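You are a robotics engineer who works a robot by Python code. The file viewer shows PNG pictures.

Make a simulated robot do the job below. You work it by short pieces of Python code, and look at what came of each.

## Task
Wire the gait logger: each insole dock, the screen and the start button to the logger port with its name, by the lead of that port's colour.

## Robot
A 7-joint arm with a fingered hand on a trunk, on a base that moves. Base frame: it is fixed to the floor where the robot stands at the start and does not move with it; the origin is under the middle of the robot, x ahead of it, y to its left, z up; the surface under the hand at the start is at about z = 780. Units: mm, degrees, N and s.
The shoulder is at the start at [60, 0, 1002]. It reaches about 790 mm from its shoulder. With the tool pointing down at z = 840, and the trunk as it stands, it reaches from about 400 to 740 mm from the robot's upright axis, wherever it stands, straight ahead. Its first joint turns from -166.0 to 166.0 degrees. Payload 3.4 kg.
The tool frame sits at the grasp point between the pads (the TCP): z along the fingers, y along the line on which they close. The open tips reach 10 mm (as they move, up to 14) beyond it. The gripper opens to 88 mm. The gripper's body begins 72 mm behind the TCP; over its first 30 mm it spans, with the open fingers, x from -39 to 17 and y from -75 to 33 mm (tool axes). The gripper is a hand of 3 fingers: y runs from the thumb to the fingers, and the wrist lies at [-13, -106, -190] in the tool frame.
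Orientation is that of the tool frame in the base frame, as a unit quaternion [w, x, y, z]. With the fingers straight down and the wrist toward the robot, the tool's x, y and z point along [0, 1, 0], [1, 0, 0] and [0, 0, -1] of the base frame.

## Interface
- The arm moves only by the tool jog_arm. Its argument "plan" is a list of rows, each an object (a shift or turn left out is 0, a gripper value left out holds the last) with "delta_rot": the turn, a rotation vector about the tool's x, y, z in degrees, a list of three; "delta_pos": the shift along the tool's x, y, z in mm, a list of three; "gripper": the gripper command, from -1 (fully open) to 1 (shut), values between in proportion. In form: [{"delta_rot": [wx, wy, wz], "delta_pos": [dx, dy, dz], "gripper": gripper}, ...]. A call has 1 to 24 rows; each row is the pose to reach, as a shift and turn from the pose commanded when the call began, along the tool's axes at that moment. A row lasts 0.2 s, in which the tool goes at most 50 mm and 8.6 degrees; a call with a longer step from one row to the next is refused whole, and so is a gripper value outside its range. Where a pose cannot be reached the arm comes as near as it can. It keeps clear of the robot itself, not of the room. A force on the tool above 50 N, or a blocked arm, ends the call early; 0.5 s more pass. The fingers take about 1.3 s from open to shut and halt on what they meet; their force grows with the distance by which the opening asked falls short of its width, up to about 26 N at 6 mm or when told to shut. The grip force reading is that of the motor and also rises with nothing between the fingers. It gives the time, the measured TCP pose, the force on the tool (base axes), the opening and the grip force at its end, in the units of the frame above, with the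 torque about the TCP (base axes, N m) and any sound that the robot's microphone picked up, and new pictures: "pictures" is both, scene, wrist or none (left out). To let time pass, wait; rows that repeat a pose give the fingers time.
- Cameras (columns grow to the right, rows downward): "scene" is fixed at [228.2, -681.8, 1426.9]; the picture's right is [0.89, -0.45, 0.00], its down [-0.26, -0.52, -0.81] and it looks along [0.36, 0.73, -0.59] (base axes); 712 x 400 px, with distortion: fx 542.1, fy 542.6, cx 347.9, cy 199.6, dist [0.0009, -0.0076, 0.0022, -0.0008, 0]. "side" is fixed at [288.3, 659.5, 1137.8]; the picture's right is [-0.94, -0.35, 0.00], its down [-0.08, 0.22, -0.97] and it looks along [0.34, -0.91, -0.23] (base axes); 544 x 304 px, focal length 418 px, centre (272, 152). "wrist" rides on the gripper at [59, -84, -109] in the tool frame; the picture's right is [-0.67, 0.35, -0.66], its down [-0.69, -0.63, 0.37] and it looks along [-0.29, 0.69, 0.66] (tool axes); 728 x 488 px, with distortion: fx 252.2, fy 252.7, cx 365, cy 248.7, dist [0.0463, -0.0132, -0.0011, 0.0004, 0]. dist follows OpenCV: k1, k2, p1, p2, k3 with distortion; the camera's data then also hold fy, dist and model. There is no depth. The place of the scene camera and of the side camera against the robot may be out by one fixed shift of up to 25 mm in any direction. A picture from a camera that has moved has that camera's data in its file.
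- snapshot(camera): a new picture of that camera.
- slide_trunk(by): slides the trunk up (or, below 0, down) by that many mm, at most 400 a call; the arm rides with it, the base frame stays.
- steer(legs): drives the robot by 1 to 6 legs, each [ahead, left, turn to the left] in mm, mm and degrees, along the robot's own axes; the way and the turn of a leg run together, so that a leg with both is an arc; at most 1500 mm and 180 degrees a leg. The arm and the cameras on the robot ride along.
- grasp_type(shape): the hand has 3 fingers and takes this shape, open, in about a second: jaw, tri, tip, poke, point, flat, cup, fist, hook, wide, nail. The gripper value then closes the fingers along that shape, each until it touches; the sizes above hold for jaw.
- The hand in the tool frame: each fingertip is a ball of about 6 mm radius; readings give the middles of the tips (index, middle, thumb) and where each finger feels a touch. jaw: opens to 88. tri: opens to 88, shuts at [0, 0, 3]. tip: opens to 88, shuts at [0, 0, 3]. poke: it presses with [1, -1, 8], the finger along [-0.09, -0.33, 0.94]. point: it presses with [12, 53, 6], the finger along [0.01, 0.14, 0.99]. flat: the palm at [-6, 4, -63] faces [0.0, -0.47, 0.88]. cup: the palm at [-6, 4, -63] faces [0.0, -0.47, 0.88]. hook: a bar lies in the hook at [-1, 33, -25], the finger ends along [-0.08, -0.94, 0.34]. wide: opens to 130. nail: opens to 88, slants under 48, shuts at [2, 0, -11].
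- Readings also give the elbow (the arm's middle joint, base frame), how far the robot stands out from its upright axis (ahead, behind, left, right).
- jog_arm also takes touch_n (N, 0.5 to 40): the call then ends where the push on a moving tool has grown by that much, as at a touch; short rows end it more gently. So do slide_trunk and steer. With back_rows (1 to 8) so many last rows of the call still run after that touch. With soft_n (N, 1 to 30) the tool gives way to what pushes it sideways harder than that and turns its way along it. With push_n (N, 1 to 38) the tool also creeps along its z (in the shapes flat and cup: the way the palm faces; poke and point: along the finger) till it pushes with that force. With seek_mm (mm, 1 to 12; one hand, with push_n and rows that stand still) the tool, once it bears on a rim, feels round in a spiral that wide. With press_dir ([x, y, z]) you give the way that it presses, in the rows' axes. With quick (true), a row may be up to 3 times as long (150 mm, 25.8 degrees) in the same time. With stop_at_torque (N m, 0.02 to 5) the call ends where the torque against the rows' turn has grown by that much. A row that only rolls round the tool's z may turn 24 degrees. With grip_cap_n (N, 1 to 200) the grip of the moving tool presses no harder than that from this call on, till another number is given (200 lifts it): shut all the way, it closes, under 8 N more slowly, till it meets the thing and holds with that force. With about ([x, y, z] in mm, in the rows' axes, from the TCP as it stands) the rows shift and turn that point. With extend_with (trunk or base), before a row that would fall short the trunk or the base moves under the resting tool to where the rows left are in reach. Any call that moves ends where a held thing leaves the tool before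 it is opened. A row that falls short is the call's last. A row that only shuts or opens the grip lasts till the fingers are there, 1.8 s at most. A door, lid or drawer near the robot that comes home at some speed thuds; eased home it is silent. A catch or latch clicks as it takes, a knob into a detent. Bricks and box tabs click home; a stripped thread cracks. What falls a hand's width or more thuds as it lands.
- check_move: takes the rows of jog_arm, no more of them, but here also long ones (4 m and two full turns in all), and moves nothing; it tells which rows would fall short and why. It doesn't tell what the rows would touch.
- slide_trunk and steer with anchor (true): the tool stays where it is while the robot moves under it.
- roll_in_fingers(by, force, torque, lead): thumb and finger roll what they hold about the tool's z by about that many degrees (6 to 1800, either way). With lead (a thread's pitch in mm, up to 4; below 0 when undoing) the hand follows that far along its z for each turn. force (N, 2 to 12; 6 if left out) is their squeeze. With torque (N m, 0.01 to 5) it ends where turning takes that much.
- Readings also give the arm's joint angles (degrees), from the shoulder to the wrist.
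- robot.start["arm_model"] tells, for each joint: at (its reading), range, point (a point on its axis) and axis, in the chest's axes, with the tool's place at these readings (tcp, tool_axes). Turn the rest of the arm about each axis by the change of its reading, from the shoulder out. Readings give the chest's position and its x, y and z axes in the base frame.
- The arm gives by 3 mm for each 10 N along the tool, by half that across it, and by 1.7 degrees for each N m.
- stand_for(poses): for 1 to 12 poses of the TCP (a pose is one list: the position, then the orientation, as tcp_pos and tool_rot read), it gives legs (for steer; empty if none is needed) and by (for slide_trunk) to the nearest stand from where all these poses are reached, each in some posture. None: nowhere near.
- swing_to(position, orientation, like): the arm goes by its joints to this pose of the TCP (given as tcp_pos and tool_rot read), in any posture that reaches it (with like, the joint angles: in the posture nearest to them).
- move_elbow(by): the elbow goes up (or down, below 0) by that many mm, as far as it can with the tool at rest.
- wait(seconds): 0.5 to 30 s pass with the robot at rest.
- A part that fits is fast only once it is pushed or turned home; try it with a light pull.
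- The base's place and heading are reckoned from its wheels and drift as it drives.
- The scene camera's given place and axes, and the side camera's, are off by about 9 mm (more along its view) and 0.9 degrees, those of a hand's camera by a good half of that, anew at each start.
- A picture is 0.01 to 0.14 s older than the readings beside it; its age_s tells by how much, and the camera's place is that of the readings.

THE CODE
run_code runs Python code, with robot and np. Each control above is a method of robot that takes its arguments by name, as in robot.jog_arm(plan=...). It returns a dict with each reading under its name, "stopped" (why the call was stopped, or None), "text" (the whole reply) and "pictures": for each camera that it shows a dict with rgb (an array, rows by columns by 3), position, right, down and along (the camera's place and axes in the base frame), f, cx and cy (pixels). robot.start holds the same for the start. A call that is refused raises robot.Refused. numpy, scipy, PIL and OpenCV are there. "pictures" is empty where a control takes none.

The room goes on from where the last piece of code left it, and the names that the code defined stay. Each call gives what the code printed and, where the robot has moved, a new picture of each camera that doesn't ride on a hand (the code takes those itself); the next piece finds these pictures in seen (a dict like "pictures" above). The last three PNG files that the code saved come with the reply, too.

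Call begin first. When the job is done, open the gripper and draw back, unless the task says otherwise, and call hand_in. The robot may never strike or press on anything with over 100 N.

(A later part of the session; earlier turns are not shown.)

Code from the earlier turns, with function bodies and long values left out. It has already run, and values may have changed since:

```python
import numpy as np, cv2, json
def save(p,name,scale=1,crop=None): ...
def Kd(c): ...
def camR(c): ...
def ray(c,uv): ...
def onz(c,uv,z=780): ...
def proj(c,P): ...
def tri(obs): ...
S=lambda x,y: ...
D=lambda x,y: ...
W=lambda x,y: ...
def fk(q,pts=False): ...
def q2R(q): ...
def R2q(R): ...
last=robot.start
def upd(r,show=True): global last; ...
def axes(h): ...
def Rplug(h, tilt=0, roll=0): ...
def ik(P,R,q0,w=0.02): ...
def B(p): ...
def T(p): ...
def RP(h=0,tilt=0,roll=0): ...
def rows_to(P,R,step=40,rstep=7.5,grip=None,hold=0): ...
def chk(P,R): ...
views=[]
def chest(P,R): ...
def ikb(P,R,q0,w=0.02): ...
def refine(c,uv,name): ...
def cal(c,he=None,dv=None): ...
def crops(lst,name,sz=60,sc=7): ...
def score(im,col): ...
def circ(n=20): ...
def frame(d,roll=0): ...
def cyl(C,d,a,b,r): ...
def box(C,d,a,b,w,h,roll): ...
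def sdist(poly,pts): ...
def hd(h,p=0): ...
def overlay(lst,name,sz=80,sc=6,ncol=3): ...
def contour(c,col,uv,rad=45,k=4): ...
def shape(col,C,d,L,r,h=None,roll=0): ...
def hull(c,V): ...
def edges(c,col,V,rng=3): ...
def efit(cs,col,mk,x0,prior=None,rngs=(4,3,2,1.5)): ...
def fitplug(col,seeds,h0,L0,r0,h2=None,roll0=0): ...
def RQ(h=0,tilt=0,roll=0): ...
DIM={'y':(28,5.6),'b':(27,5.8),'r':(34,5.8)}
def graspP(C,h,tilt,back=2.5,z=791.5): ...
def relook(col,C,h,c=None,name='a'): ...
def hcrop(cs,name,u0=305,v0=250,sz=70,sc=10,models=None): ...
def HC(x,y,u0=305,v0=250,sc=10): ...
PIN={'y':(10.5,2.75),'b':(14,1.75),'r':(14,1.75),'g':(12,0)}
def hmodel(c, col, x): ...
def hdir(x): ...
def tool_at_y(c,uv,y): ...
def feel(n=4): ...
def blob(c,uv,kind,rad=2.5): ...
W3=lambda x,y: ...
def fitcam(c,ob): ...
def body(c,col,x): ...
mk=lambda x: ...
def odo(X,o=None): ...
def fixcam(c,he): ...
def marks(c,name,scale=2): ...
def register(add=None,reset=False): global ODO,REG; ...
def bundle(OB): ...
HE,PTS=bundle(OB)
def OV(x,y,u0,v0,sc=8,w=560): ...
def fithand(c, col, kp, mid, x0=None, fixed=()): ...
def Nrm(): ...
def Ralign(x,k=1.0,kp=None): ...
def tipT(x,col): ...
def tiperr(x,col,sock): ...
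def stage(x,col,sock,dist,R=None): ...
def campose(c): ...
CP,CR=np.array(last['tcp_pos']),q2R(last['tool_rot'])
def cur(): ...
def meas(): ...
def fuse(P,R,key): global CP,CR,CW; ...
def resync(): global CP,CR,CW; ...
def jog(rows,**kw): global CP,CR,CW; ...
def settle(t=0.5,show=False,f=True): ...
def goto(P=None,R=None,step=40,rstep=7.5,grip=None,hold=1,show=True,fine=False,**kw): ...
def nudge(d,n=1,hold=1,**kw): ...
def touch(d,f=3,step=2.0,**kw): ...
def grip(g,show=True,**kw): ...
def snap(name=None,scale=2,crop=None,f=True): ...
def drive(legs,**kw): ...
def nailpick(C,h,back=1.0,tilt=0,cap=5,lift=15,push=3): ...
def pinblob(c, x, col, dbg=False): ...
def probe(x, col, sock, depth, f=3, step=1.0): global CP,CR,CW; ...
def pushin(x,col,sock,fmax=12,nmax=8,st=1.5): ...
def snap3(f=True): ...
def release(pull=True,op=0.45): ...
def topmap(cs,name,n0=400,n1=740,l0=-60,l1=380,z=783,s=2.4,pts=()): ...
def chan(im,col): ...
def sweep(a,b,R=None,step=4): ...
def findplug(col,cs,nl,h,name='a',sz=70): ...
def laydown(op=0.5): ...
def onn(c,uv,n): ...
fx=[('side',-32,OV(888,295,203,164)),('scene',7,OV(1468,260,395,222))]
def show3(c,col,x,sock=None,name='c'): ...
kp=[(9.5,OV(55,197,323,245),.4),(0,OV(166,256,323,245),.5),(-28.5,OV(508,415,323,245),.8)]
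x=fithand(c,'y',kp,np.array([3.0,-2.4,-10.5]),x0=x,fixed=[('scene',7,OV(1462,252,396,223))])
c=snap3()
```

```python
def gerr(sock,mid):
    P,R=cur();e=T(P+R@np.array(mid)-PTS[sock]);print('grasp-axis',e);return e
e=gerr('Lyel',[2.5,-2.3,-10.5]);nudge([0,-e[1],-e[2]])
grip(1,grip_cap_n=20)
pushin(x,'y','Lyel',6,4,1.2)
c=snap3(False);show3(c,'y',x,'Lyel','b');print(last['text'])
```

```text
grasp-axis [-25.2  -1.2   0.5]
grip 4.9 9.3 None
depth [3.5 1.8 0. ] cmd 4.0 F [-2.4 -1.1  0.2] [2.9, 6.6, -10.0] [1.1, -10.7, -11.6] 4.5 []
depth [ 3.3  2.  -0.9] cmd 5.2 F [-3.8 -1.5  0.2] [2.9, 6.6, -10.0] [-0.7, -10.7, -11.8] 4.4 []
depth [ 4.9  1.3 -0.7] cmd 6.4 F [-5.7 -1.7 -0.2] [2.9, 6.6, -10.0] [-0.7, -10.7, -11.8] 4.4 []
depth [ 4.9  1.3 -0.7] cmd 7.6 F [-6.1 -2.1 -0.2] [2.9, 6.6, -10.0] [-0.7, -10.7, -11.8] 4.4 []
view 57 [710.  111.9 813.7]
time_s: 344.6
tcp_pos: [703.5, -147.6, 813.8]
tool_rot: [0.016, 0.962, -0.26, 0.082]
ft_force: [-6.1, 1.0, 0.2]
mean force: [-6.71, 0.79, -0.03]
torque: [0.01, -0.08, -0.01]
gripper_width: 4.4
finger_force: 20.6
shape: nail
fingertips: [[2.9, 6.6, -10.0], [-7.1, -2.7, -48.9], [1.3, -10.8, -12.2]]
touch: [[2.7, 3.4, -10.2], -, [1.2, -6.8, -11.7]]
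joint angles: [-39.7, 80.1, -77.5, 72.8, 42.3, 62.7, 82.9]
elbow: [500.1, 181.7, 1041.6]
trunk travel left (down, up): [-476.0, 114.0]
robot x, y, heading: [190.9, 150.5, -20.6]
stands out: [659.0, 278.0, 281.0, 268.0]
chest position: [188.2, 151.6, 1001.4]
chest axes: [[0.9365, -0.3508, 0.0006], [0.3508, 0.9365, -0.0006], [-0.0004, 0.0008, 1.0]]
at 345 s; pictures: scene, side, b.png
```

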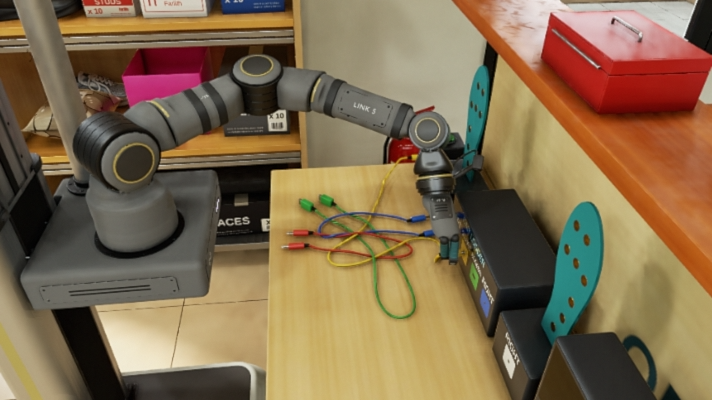

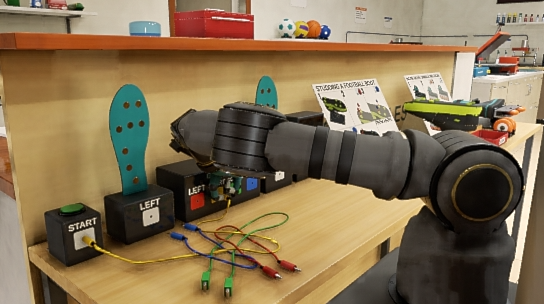

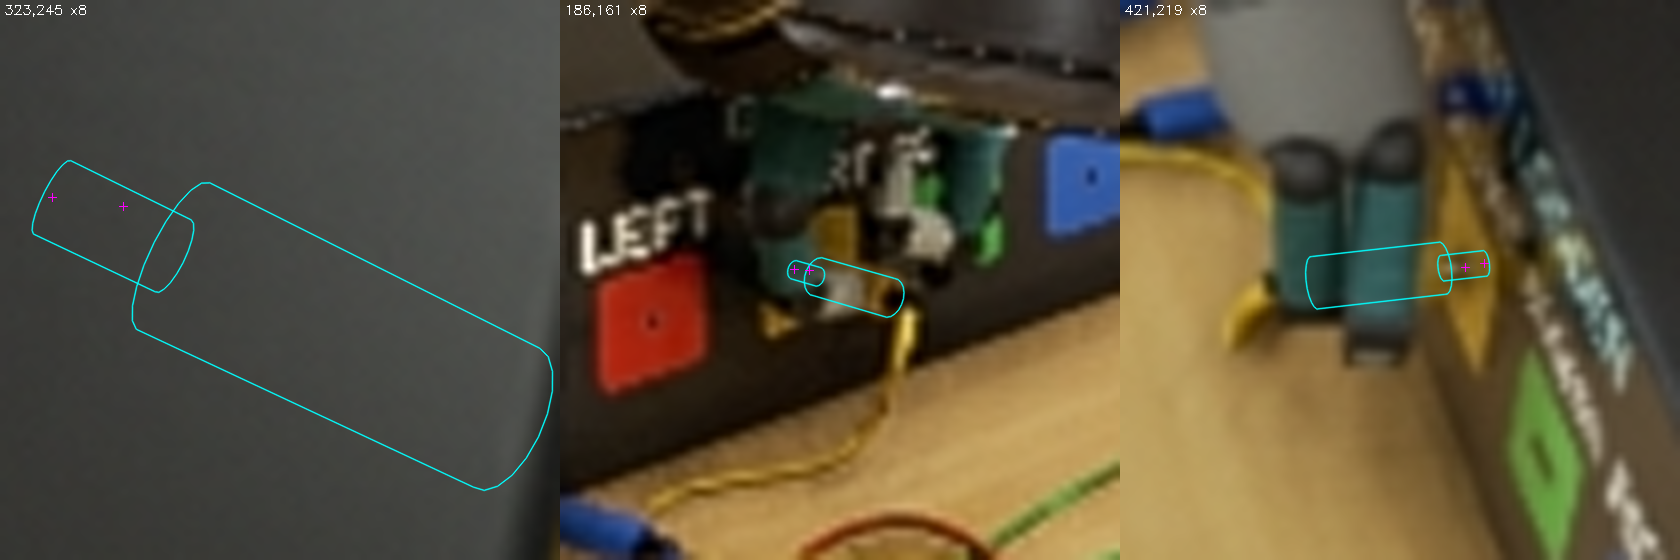

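```python
def gapview(cs,sock,name,key='scene',sz=30,sc=18):
    overlay([(c[key],[PTS[sock]-Nrm()*s+[0,0,dz] for s in(0,5,10,15) for dz in(-9,9)],PTS[sock]-Nrm()*8) for c in cs],name,sz,sc)
gapview([views[55],views[56],views[57]],'Lyel','a')
```

```text
at 345 s; pictures: a.png
```

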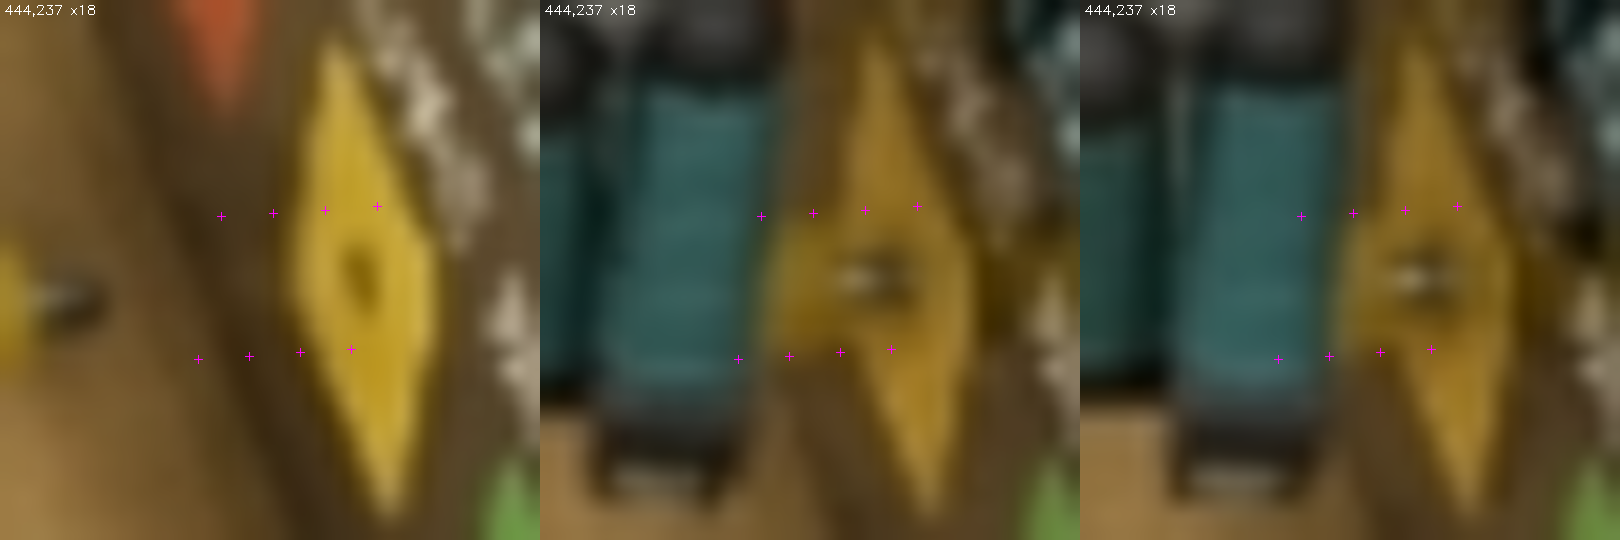

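```python
def pushin(x,col,sock,fmax=12,nmax=8,st=1.5,comply=True):
    for k in range(nmax):
        F=T(last.get('mean force',[0,0,0]))
        lat=np.r_[0,np.clip(F[1:]*0.25,-.5,.5)*(abs(F[1:])>1.0)] if comply else 0
        r=nudge(T(Nrm()*st)+lat,1,2)
        e=T(meas()[0]+meas()[1]@tipT(x,col)-PTS[sock]);F=T(last['mean force'])
        print('depth',e,'cmd',round((CP+CR@tipT(x,col)-PTS[sock])@Nrm(),1),'F',F,'Tq',T(last['torque']).round(2).tolist(),last['fingertips'][0],last['fingertips'][2],last['gripper_width'],last['finger_force'])
        if 'heard' in r: return True
        if -F[0]>fmax or r['stopped']: break
    return False
ok=pushin(x,'y','Lyel',16,9,1.4)
c=snap3(False);show3(c,'y',x,'Lyel','b');gapview([c],'Lyel','a')
```

```text
depth [ 7.2  0.6 -0.1] cmd 9.0 F [-8.9 -1.3  0.4] Tq [0.0, -0.09, -0.03] [2.9, 6.6, -10.0] [-0.4, -11.1, -11.9] 4.4 19.8
depth [ 8.3 -0.6  1. ] cmd 10.4 F [-9.9 -1.  -0.2] Tq [0.03, -0.08, -0.01] [2.9, 6.6, -10.0] [-1.2, -11.0, -11.7] 4.3 19.6
depth [ 9.8  0.1 -0.1] cmd 11.8 F [-11.5  -0.7   0.1] Tq [0.03, -0.16, 0.03] [2.9, 6.6, -10.0] [-1.2, -11.0, -11.7] 4.3 19.8
depth [10.1  0.4  0. ] cmd 13.2 F [-12.2  -1.6  -0.6] Tq [0.05, -0.12, 0.0] [2.9, 6.6, -10.0] [-1.2, -11.0, -11.7] 4.7 20.2
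SOUND heard snap
depth [11.4  0.6  1.8] cmd 14.6 F [-12.4  -0.6  -0.4] Tq [0.0, -0.09, 0.04] [2.9, 6.6, -10.0] [0.6, -10.5, -12.2] 4.5 19.8
view 58 [717.7 111.6 816.2]
at 349 s; pictures: scene, side, b.png, a.png
```

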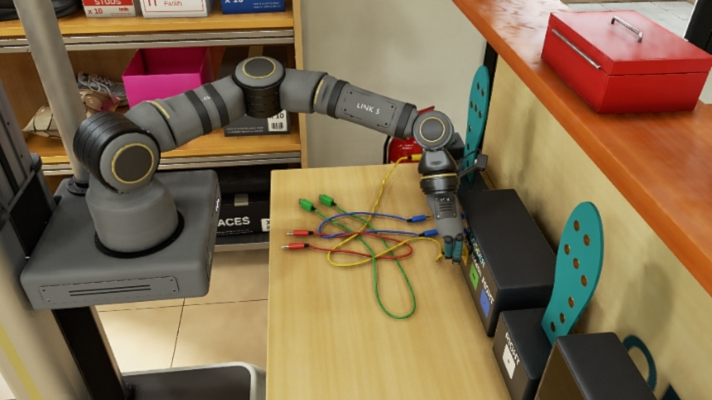

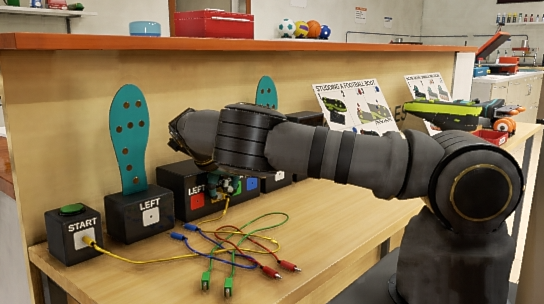

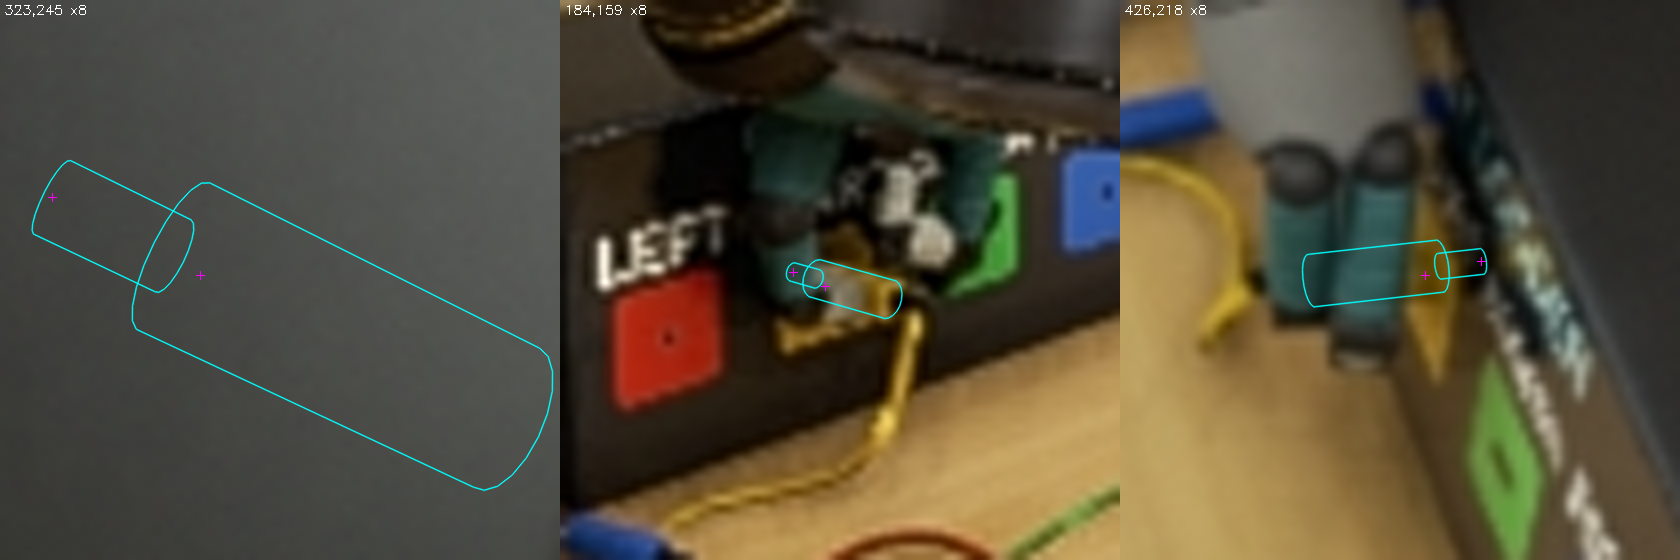

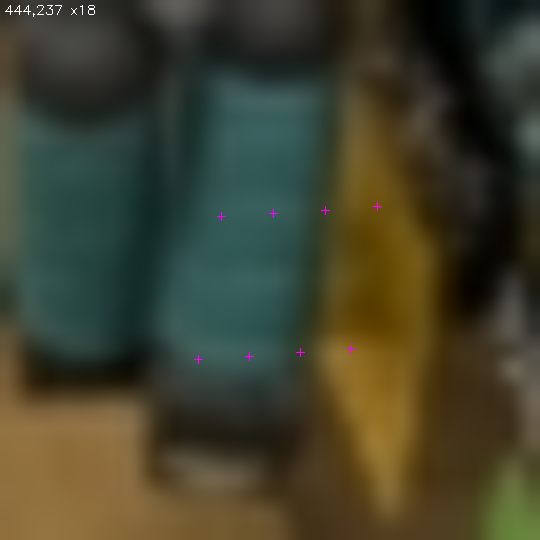

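```python
nudge(T(Nrm()*1.0),1,2);print(T(last['mean force']))
release()
goto(B([610,110,880]),RQ(50,0),step=20)
def seated(c,col,sock,name='b'):
    overlay([(cc,[shape(col,PTS[sock]-Nrm()*DIM[col][0]/2,Nrm(),*DIM[col])],PTS[sock]-Nrm()*10) for cc in(cal(c),c['side'],c['scene'])],name,70,8)
c=snap3();seated(c,'y','Lyel')
goto(B([570,200,960]),RQ(110,0));c=snap3();save(c,'a',2);topmap([cal(c)],'c',400,740,-20,440,s=2.6)
```

```text
[-11.4   0.9  -0.8]
ease F [-7.6  0.9 -0.3] [716.7 110.6 816.4]
ease F [-3.9  0.4 -0.1] [716.4 111.3 815.3]
ease F [-1.5  1.   0.6] [715.8 111.3 815.1]
ease F [1.2 2.1 0.4] [716.1 110.7 814.5]
ease F [3.8 2.4 0.9] [714.2 111.7 814.5]
grip 25.6 0.1 None
None [ 0.2 -0.5  0.3]
at [610.3 110.2 880. ] err 0.4 F [-0.2  0.1 -0. ] w 25.1 q [-56.9, 31.9, -73.7, 119.9, 32.2, 19.8, 7.6]
view 59 [610.3 109.9 880. ]
at [569.5 200.2 960.3] err 0.6 F [ 0.2  0.  -0.1] w 25.1 q [-112.6, 10.3, -127.8, 124.1, 46.9, 38.8, -64.5]
view 60 [569.3 200.2 960.2]
at 364 s; pictures: scene, side, b.png, a.png, c.png
```

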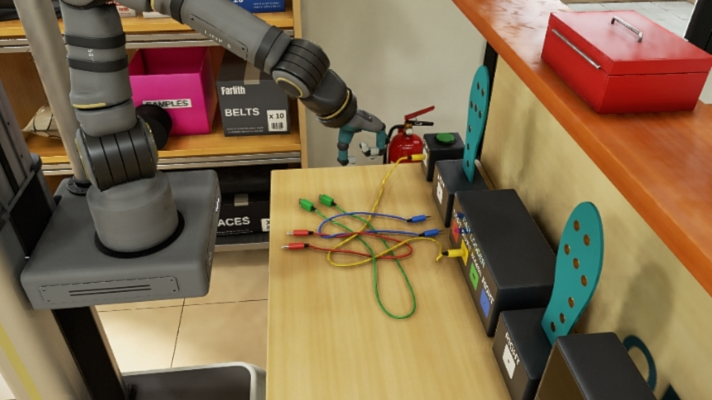

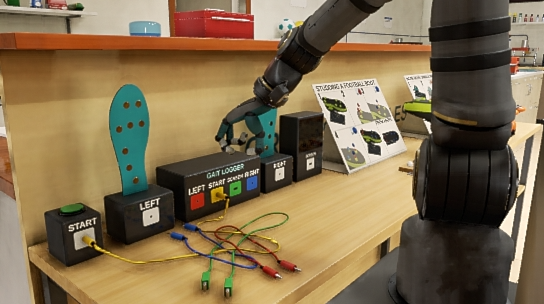

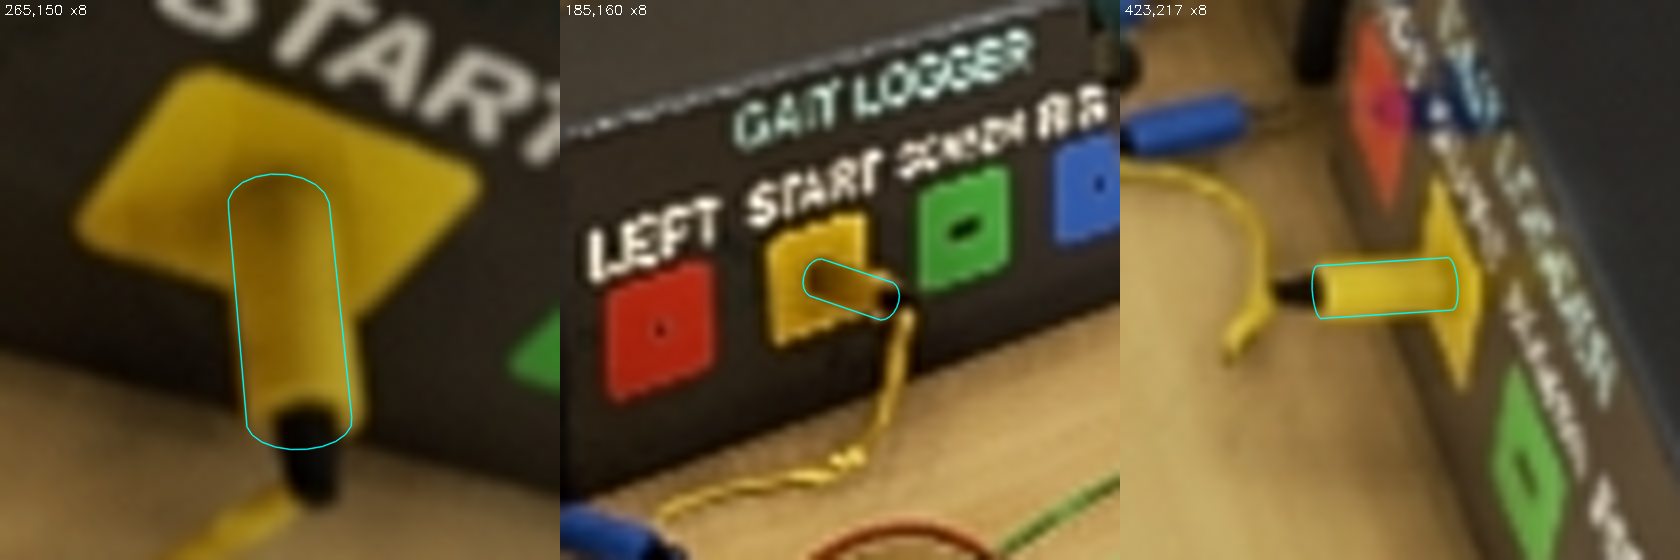

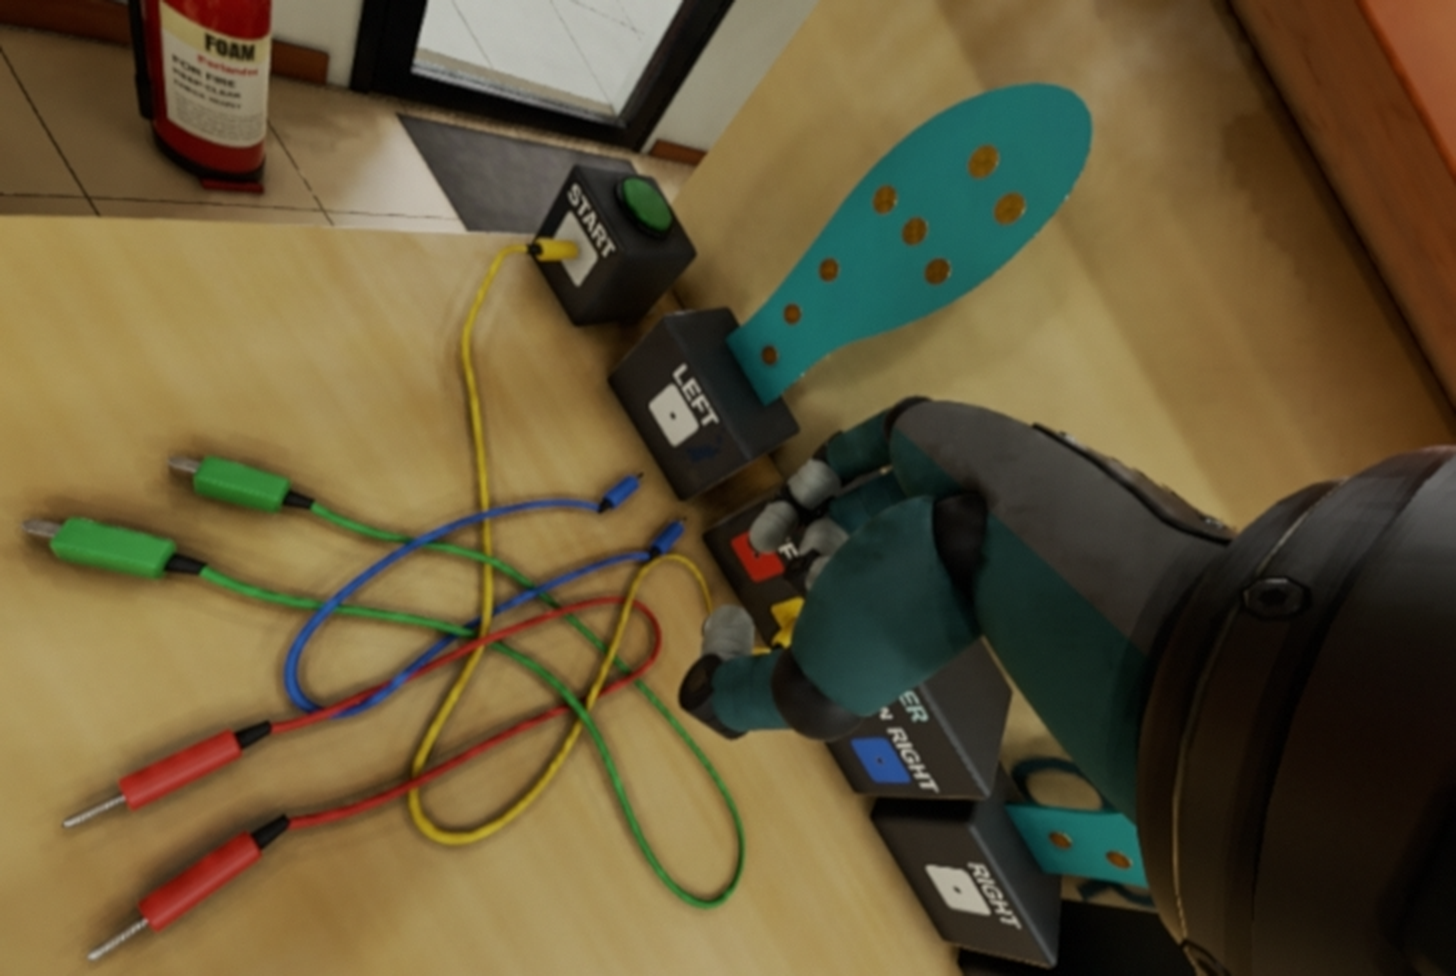

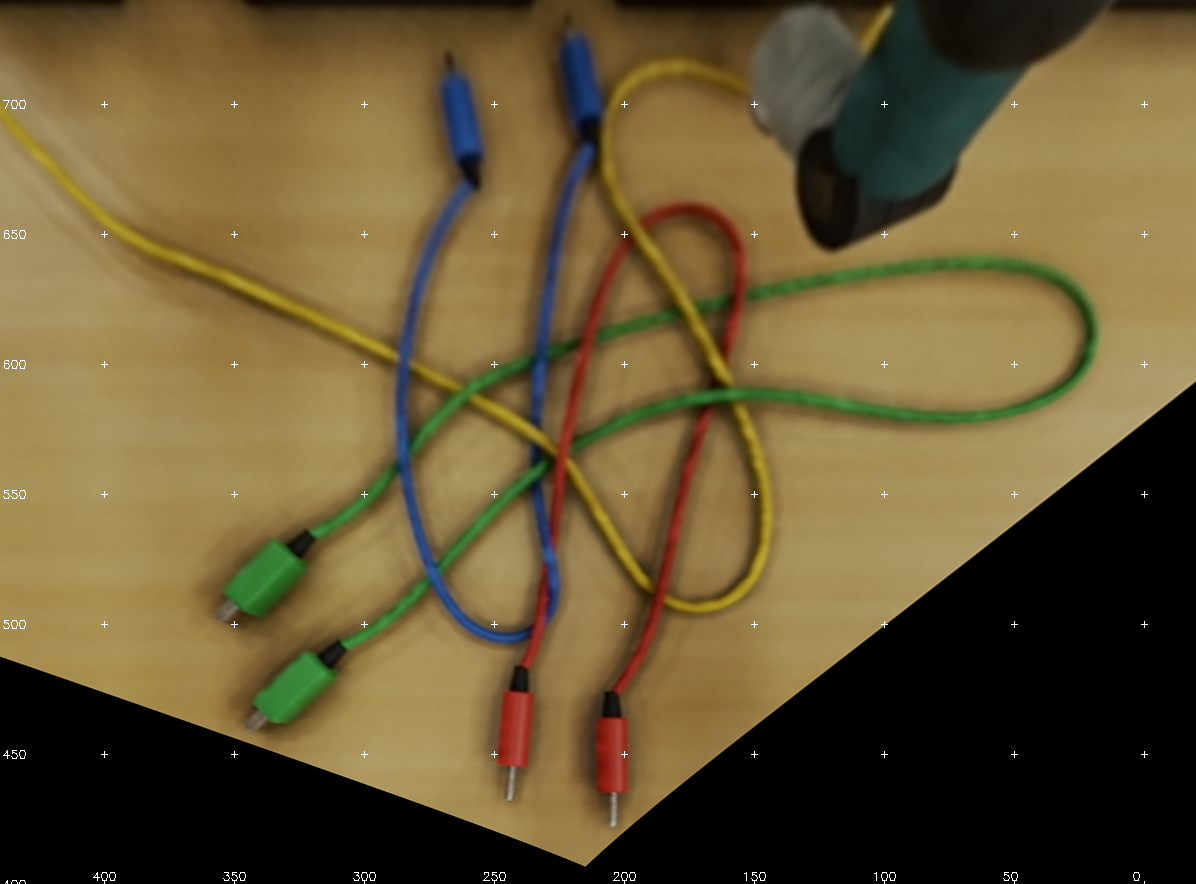

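```python
def swing(P,R,q0):
    q,e=ikb(P,R,q0,w=0.05);print('like',q,round(e,2))
    r=upd(robot.swing_to(position=[float(v) for v in P],orientation=R2q(R),like=[float(v) for v in q]),False);resync();settle();print(r['stopped'],last['joint angles'])
swing(B([560,200,980]),RQ(110,0),[15,0,0,120,45,38,-60])
grip(0.52,grip_cap_n=5)
DIM['r']=(28,5.6);PIN['r']=(14,1.75);DIM['b']=(28,5.6)
print(chk(B([458,242,820]),RQ(178,0)),chk(B([458,242,776]),RQ(178,0)))
goto(B([480,230,870]),RQ(178,0));goto(B([458,242,825]),RQ(178,0));c=snap3();save(c,'b',2)
C,h=findplug('r',[views[60],c],(458,242),178)
```

```text
like [ 16.1  -9.6   3.8 123.9  32.6  37.6 -53.1] 0.0
None [13.1, -9.7, 1.0, 123.7, 31.7, 37.8, -52.5]
grip 21.9 0.0 None
every row is in reach
fingertips at the last pose, as now bent (base frame): [[520.0, 79.0, 830.0], [520.0, 56.0, 859.0], [507.0, 47.0, 831.0]] every row is in reach
fingertips at the last pose, as now bent (base frame): [[520.0, 79.0, 786.0], [520.0, 56.0, 815.0], [507.0, 47.0, 787.0]]
at [480.6 229.4 870.5] err 1.0 F [-0.  -0.   0.3] w 21.7 q [10.2, 9.0, -6.2, 125.8, 41.9, 62.9, -129.2]
at [458.4 241.2 825.2] err 1.0 F [-0.1 -0.1 -0.1] w 21.7 q [10.5, 12.5, -5.0, 132.5, 46.9, 55.7, -137.6]
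view 61 [458.9 240.8 825.2]
plug [459.9 241.6 786.2] 174.8 0.45
at 374 s; pictures: scene, side, b.png, a.png
```

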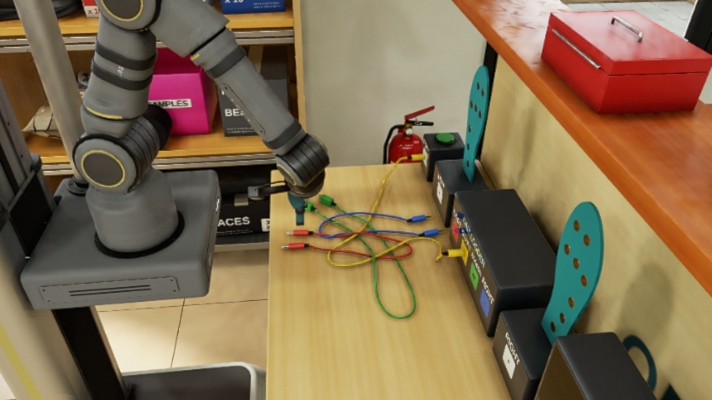

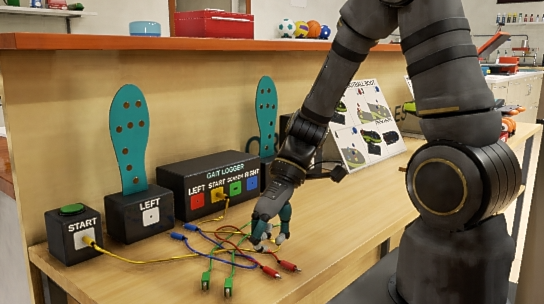

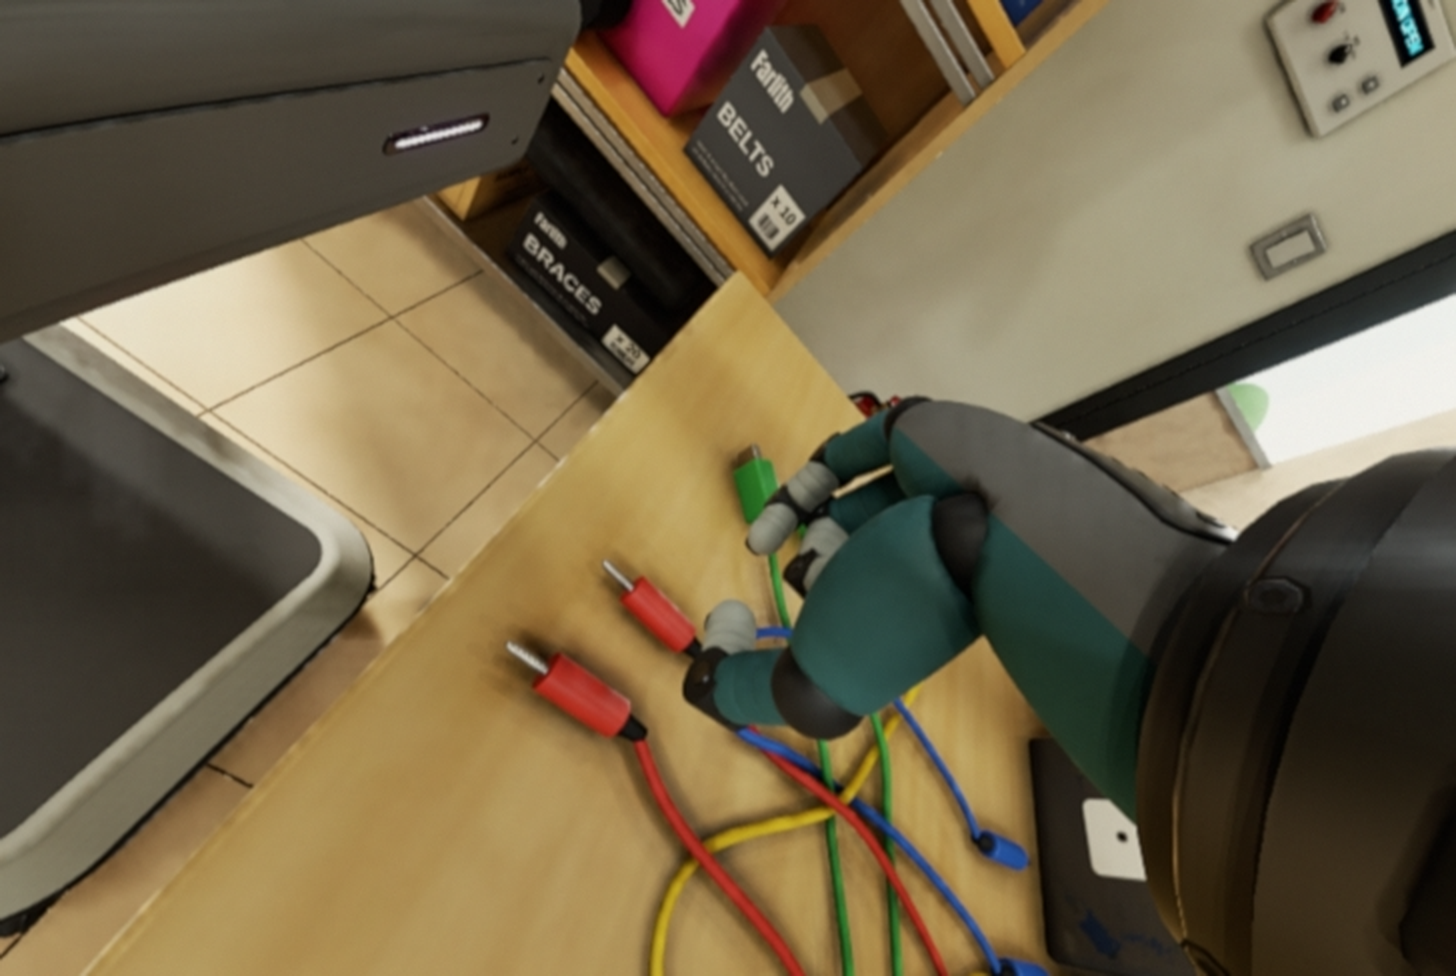

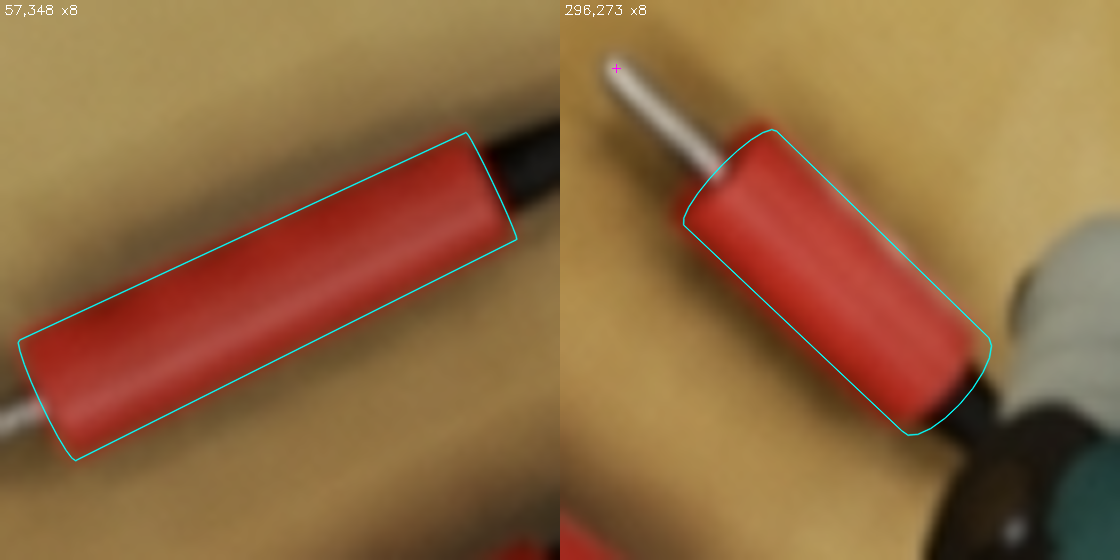

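```python
def tripick(C,h,back=0,cap=7,lift=15,push=5,tilt=0):
    R=RQ(h,tilt);P=np.array([C[0],C[1],787.5])-hd(h)*back-R@np.array([0,0,3.])
    goto(P+[0,0,6],R,step=15,fine=True)
    touch([0,0,-12],2,1.0)
    jog([{}]*3,push_n=push);print(T(cur()[0]),last['fingertips'],last.get('touch'))
    jog([{'gripper':1}]*3,push_n=push,grip_cap_n=cap);print(T(cur()[0]),last['fingertips'],last.get('touch'),last['gripper_width'])
    r=goto(cur()[0]+[0,0,lift],step=6);print(last['fingertips'],last.get('touch'));return r
upd(robot.grasp_type(shape='tri'),False);grip(0.48,grip_cap_n=7)
r=tripick(C,h,lift=20)
if not r['stopped']:
    r=goto(B([490,262,815]),RQ(110,0),step=10,rstep=7,hold=0)
if not r['stopped']:
    r=goto(B([545,256,812]),RQ(40,0),step=10,rstep=7,hold=0)
print(last.get('touch'));c=snap3();save(c,'a',2)
```

```text
grip 22.2 0.0 None
at [459.5 241.6 796.3] err 0.5 F [-0.1 -0.2  0.1] w 23.8 q [11.4, 17.3, -4.2, 133.9, 52.4, 50.4, -142.3]
touch [458.5 244.  790.4] F [1.  0.3 1.6] stop stopped in row 9: the force on the tool changed by as much a
[459.  244.  790.3] [[6.7, 17.2, 3.0], [-8.8, 17.1, 2.7], [0.1, -17.8, 2.3]] [[8.5, 17.9, 10.1], [-10.7, 15.8, 9.9], [3.2, -21.2, 10.6]]
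[459.2 243.9 789.8] [[7.3, 12.8, 3.1], [-8.6, 11.7, 2.1], [0.6, -9.3, 1.0]] [[7.1, 12.1, 8.2], [-8.0, 7.7, 3.3], [0.9, -4.0, 2.0]] 15.2
at [459.2 243.6 809. ] err 0.8 F [ 0.1  0.1 -0.4] w 12.2 q [11.0, 14.7, -4.1, 134.1, 50.9, 51.6, -139.5]
[[6.9, 11.6, 2.9], [-6.8, 10.4, 3.0], [1.3, -9.7, -0.3]] [[7.0, 7.8, 3.0], [-6.7, 6.0, 3.1], [0.6, -5.2, 3.1]]
resync [-11.6  -7.7  -3.7]
at [478.4 254.3 811.3] err 14.4 F [ 0.   0.1 -0.3] w 12.2 q [9.1, 5.1, -1.1, 146.7, 81.2, 30.3, -129.5]
resync [-62.4  -0.8   0.5]
at [482.6 255.2 812.5] err 62.4 F [-0.4  0.2 -0.4] w 12.2 q [8.5, 5.0, -0.6, 146.6, 83.1, 28.3, -127.3]
[[7.7, 7.5, 3.3], [-7.1, 6.5, 2.8], [0.6, -5.8, 2.5]]
view 62 [482.9 255.2 812.2]
at 389 s; pictures: scene, side, a.png
```

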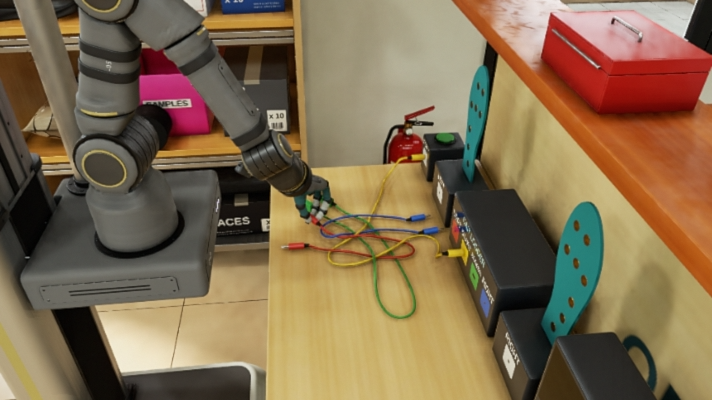

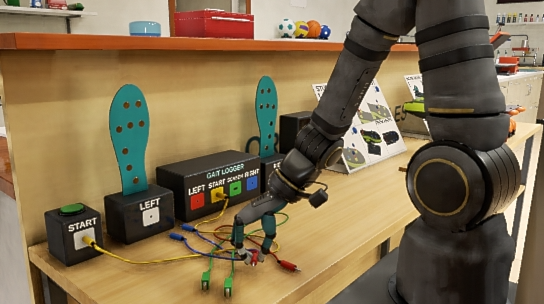

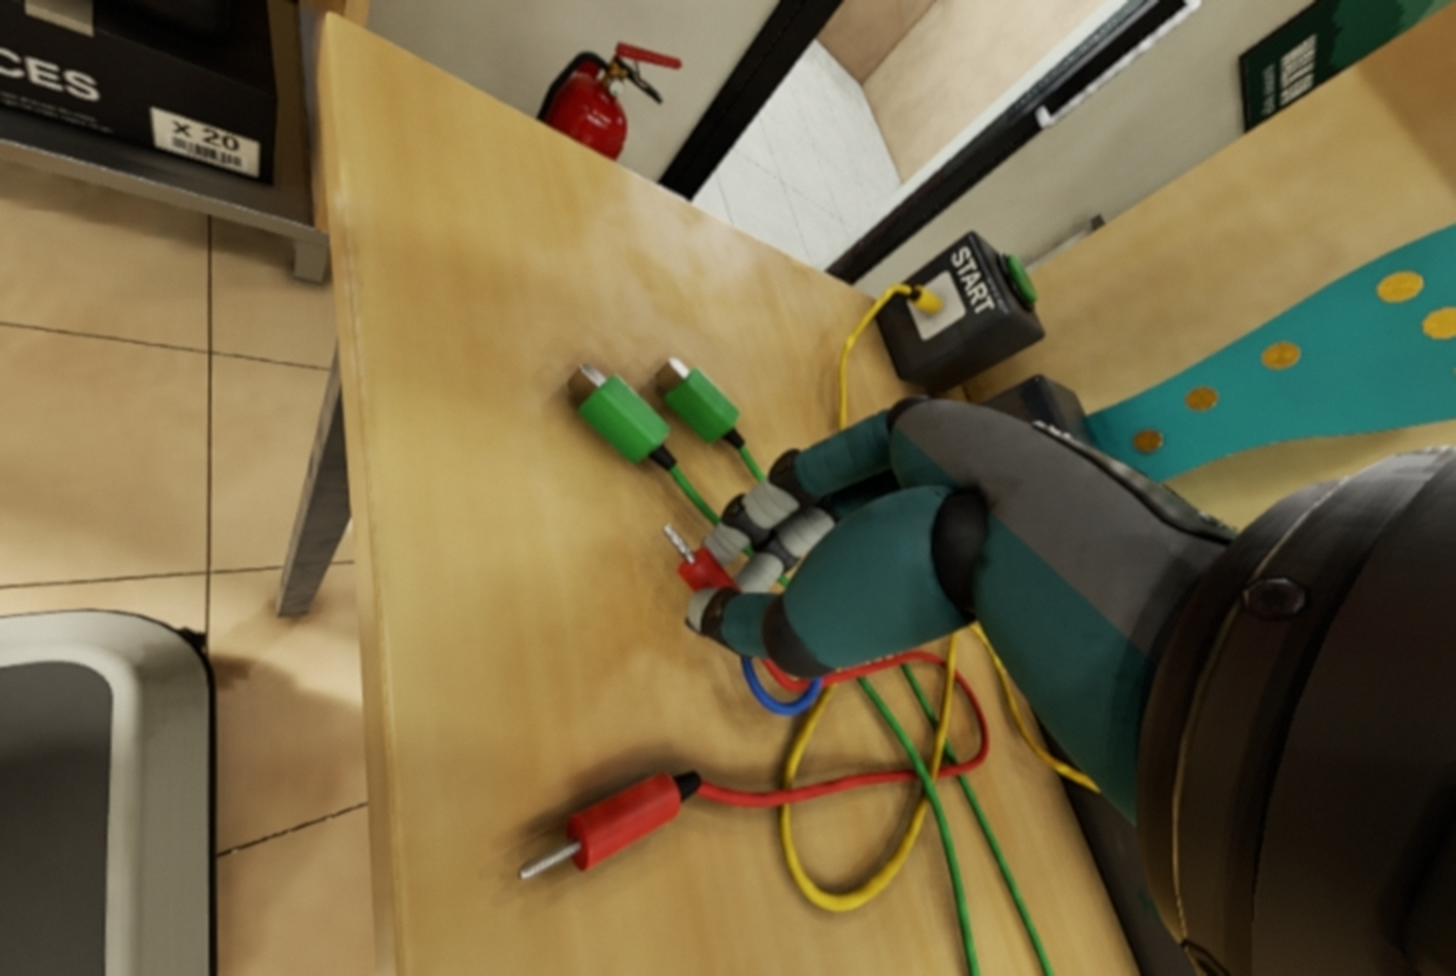

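```python
print(last['text'][-400:])
_jog=jog
def jog(rows,**kw):
    r=_jog(rows,**kw)
    if not r['stopped'] and ('short' in r['text'] or 'not reach' in r['text']):
        print('SHORT',r['text'][-300:]);resync();r['stopped']='short'
    return r
resync();settle();print(T(cur()[1][:,0]))
r=goto(B([550,258,814]),None,step=12,hold=0)
if not r['stopped']: r=goto(B([555,258,812]),RQ(55,0),step=10,rstep=7,hold=0)
print(last.get('touch'));c=snap3();save(c,'a',2)
```

```text
[8.0, 7.1, 3.6], [-7.1, 6.4, 3.1], [1.6, -5.1, 2.8]]
joint angles: [8.5, 5.1, -0.6, 146.5, 83.1, 28.3, -127.3]
elbow: [296.6, 102.1, 1259.0]
trunk travel left (down, up): [-476.0, 114.0]
robot x, y, heading: [190.9, 150.5, -20.6]
stands out: [402.0, 278.0, 281.0, 268.0]
chest position: [189.8, 152.8, 1002.4]
chest axes: [[0.9365, -0.3508, 0.0005], [0.3508, 0.9365, -0.0005], [-0.0003, 0.0007, 1.0]]
[-0.7  0.7  0. ]
STOP time_s: 391.6
tcp_pos: [601.6, 45.4, 812.7]
tool_rot: [-0.003, 0.561, 0.828, -0.001]
ft_force: [0.4, -0.8, -0.4]
torque: [0.0, 0.02, 0.0]
gripper_width: 0.2
finger_force: 3.8
shape: tri
fingertips: [[7.3, 3.4, 4.3], [-7.9, 4.5, 3.8], [0.2, -6.5, 3.2]]
joint angles: [6.8, 15.0, -0.1, 132.3, 76.7, 27.9, -117.9]
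elbow: [333.7, 82.6, 1243.6]
joints allow a turn about the tool's z of: [20.0, -190.0]
trunk travel left (down, up): [-476.0, 114.0]
robot x, y, heading: [190.9, 150.5, -20.6]
stands out: [462.0, 278.0, 281.0, 268.0]
chest position: [189.9, 152.7, 1002.4]
chest axes: [[0.9365, -0.3508, 0.0004], [0.3508, 0.9365, -0.0005], [-0.0002, 0.0006, 1.0]]
stopped in row 6: the held thing left the tool; the commanded pose is now the measured one
None
view 63 [546.2 256.3 812.4]
at 392 s; pictures: scene, side, a.png
```

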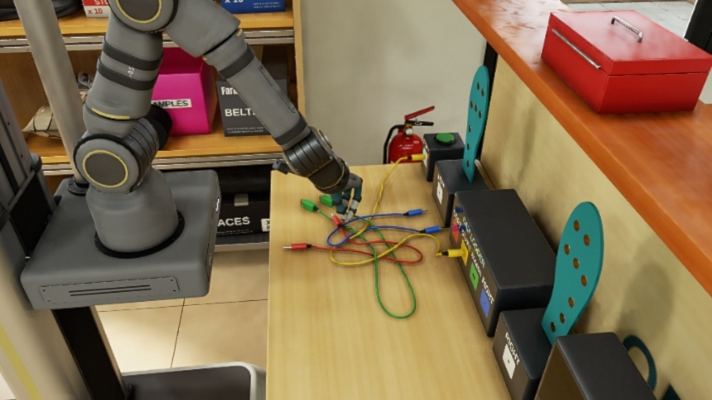

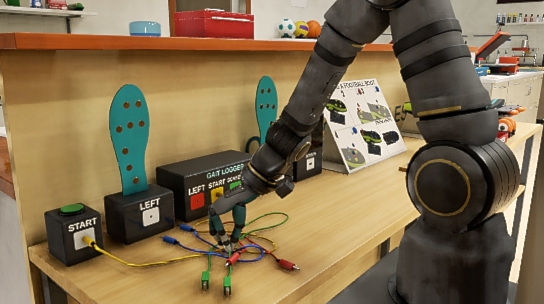

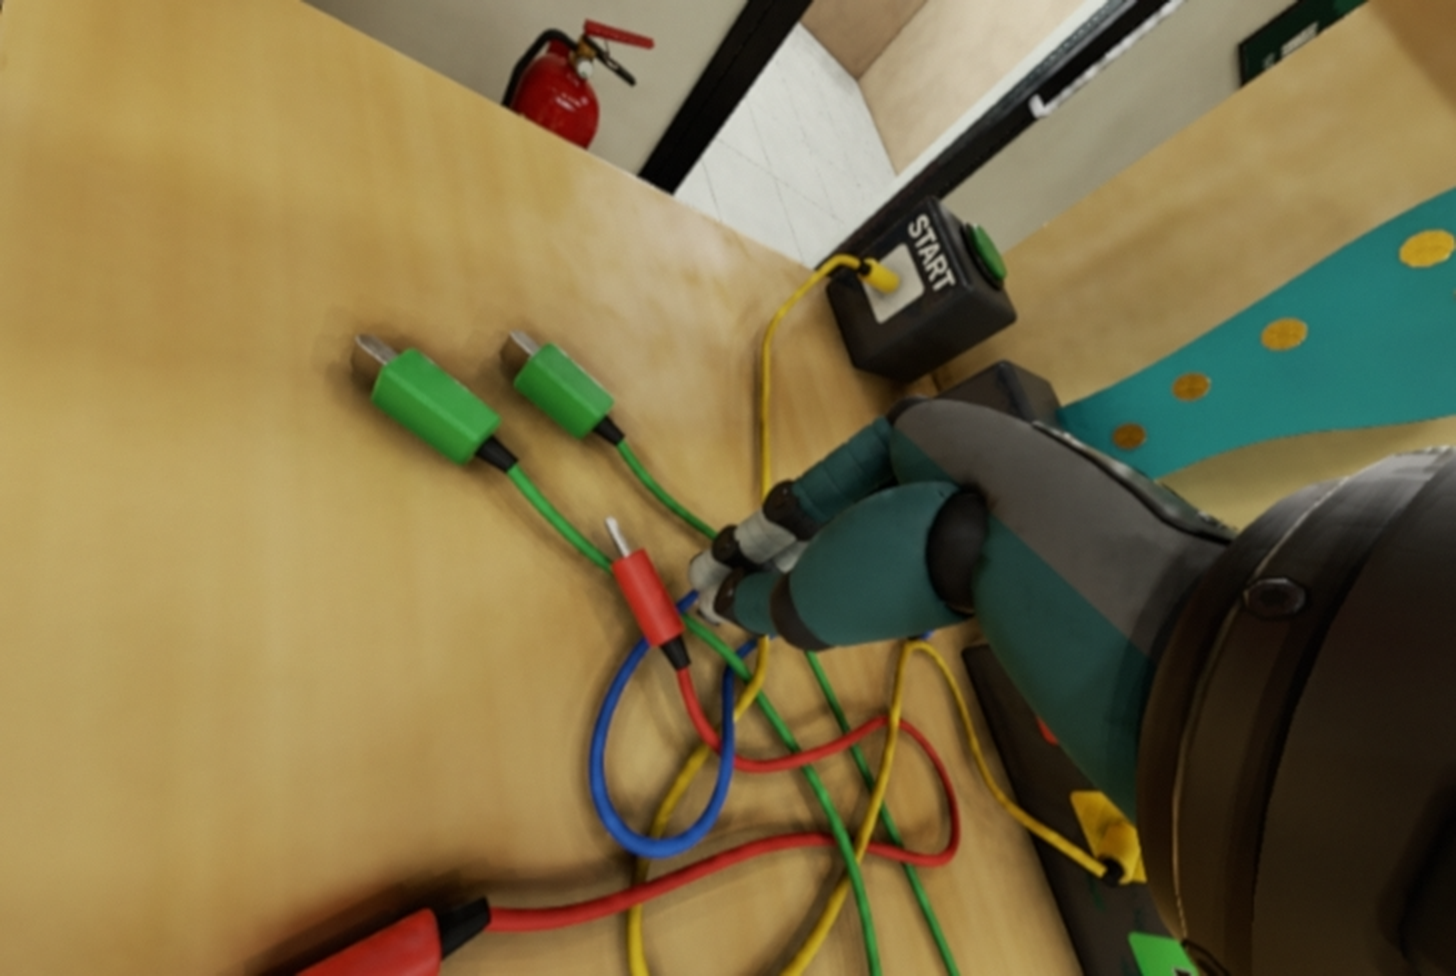

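```python
goto(B([560,250,900]),RQ(110,0))
upd(robot.grasp_type(shape='nail'),False);grip(0.52,grip_cap_n=5)
goto(B([610,200,920]),RQ(110,0));c=snap3();save(c,'a',2);topmap([cal(c)],'c',420,740,100,400,s=3.2)
```

```text
at [560.  250.3 899.3] err 0.8 F [-0.   0.3  0.3] w 0.2 q [0.1, -2.3, -1.4, 133.1, 42.0, 18.8, -57.8]
grip 21.3 0.1 None
at [610.2 200.4 920.3] err 0.6 F [-0.3  0.1 -0.6] w 21.3 q [4.5, 6.1, -5.7, 118.3, 40.2, 28.5, -61.0]
view 64 [610.1 200.6 920.5]
at 404 s; pictures: scene, side, a.png, c.png
```

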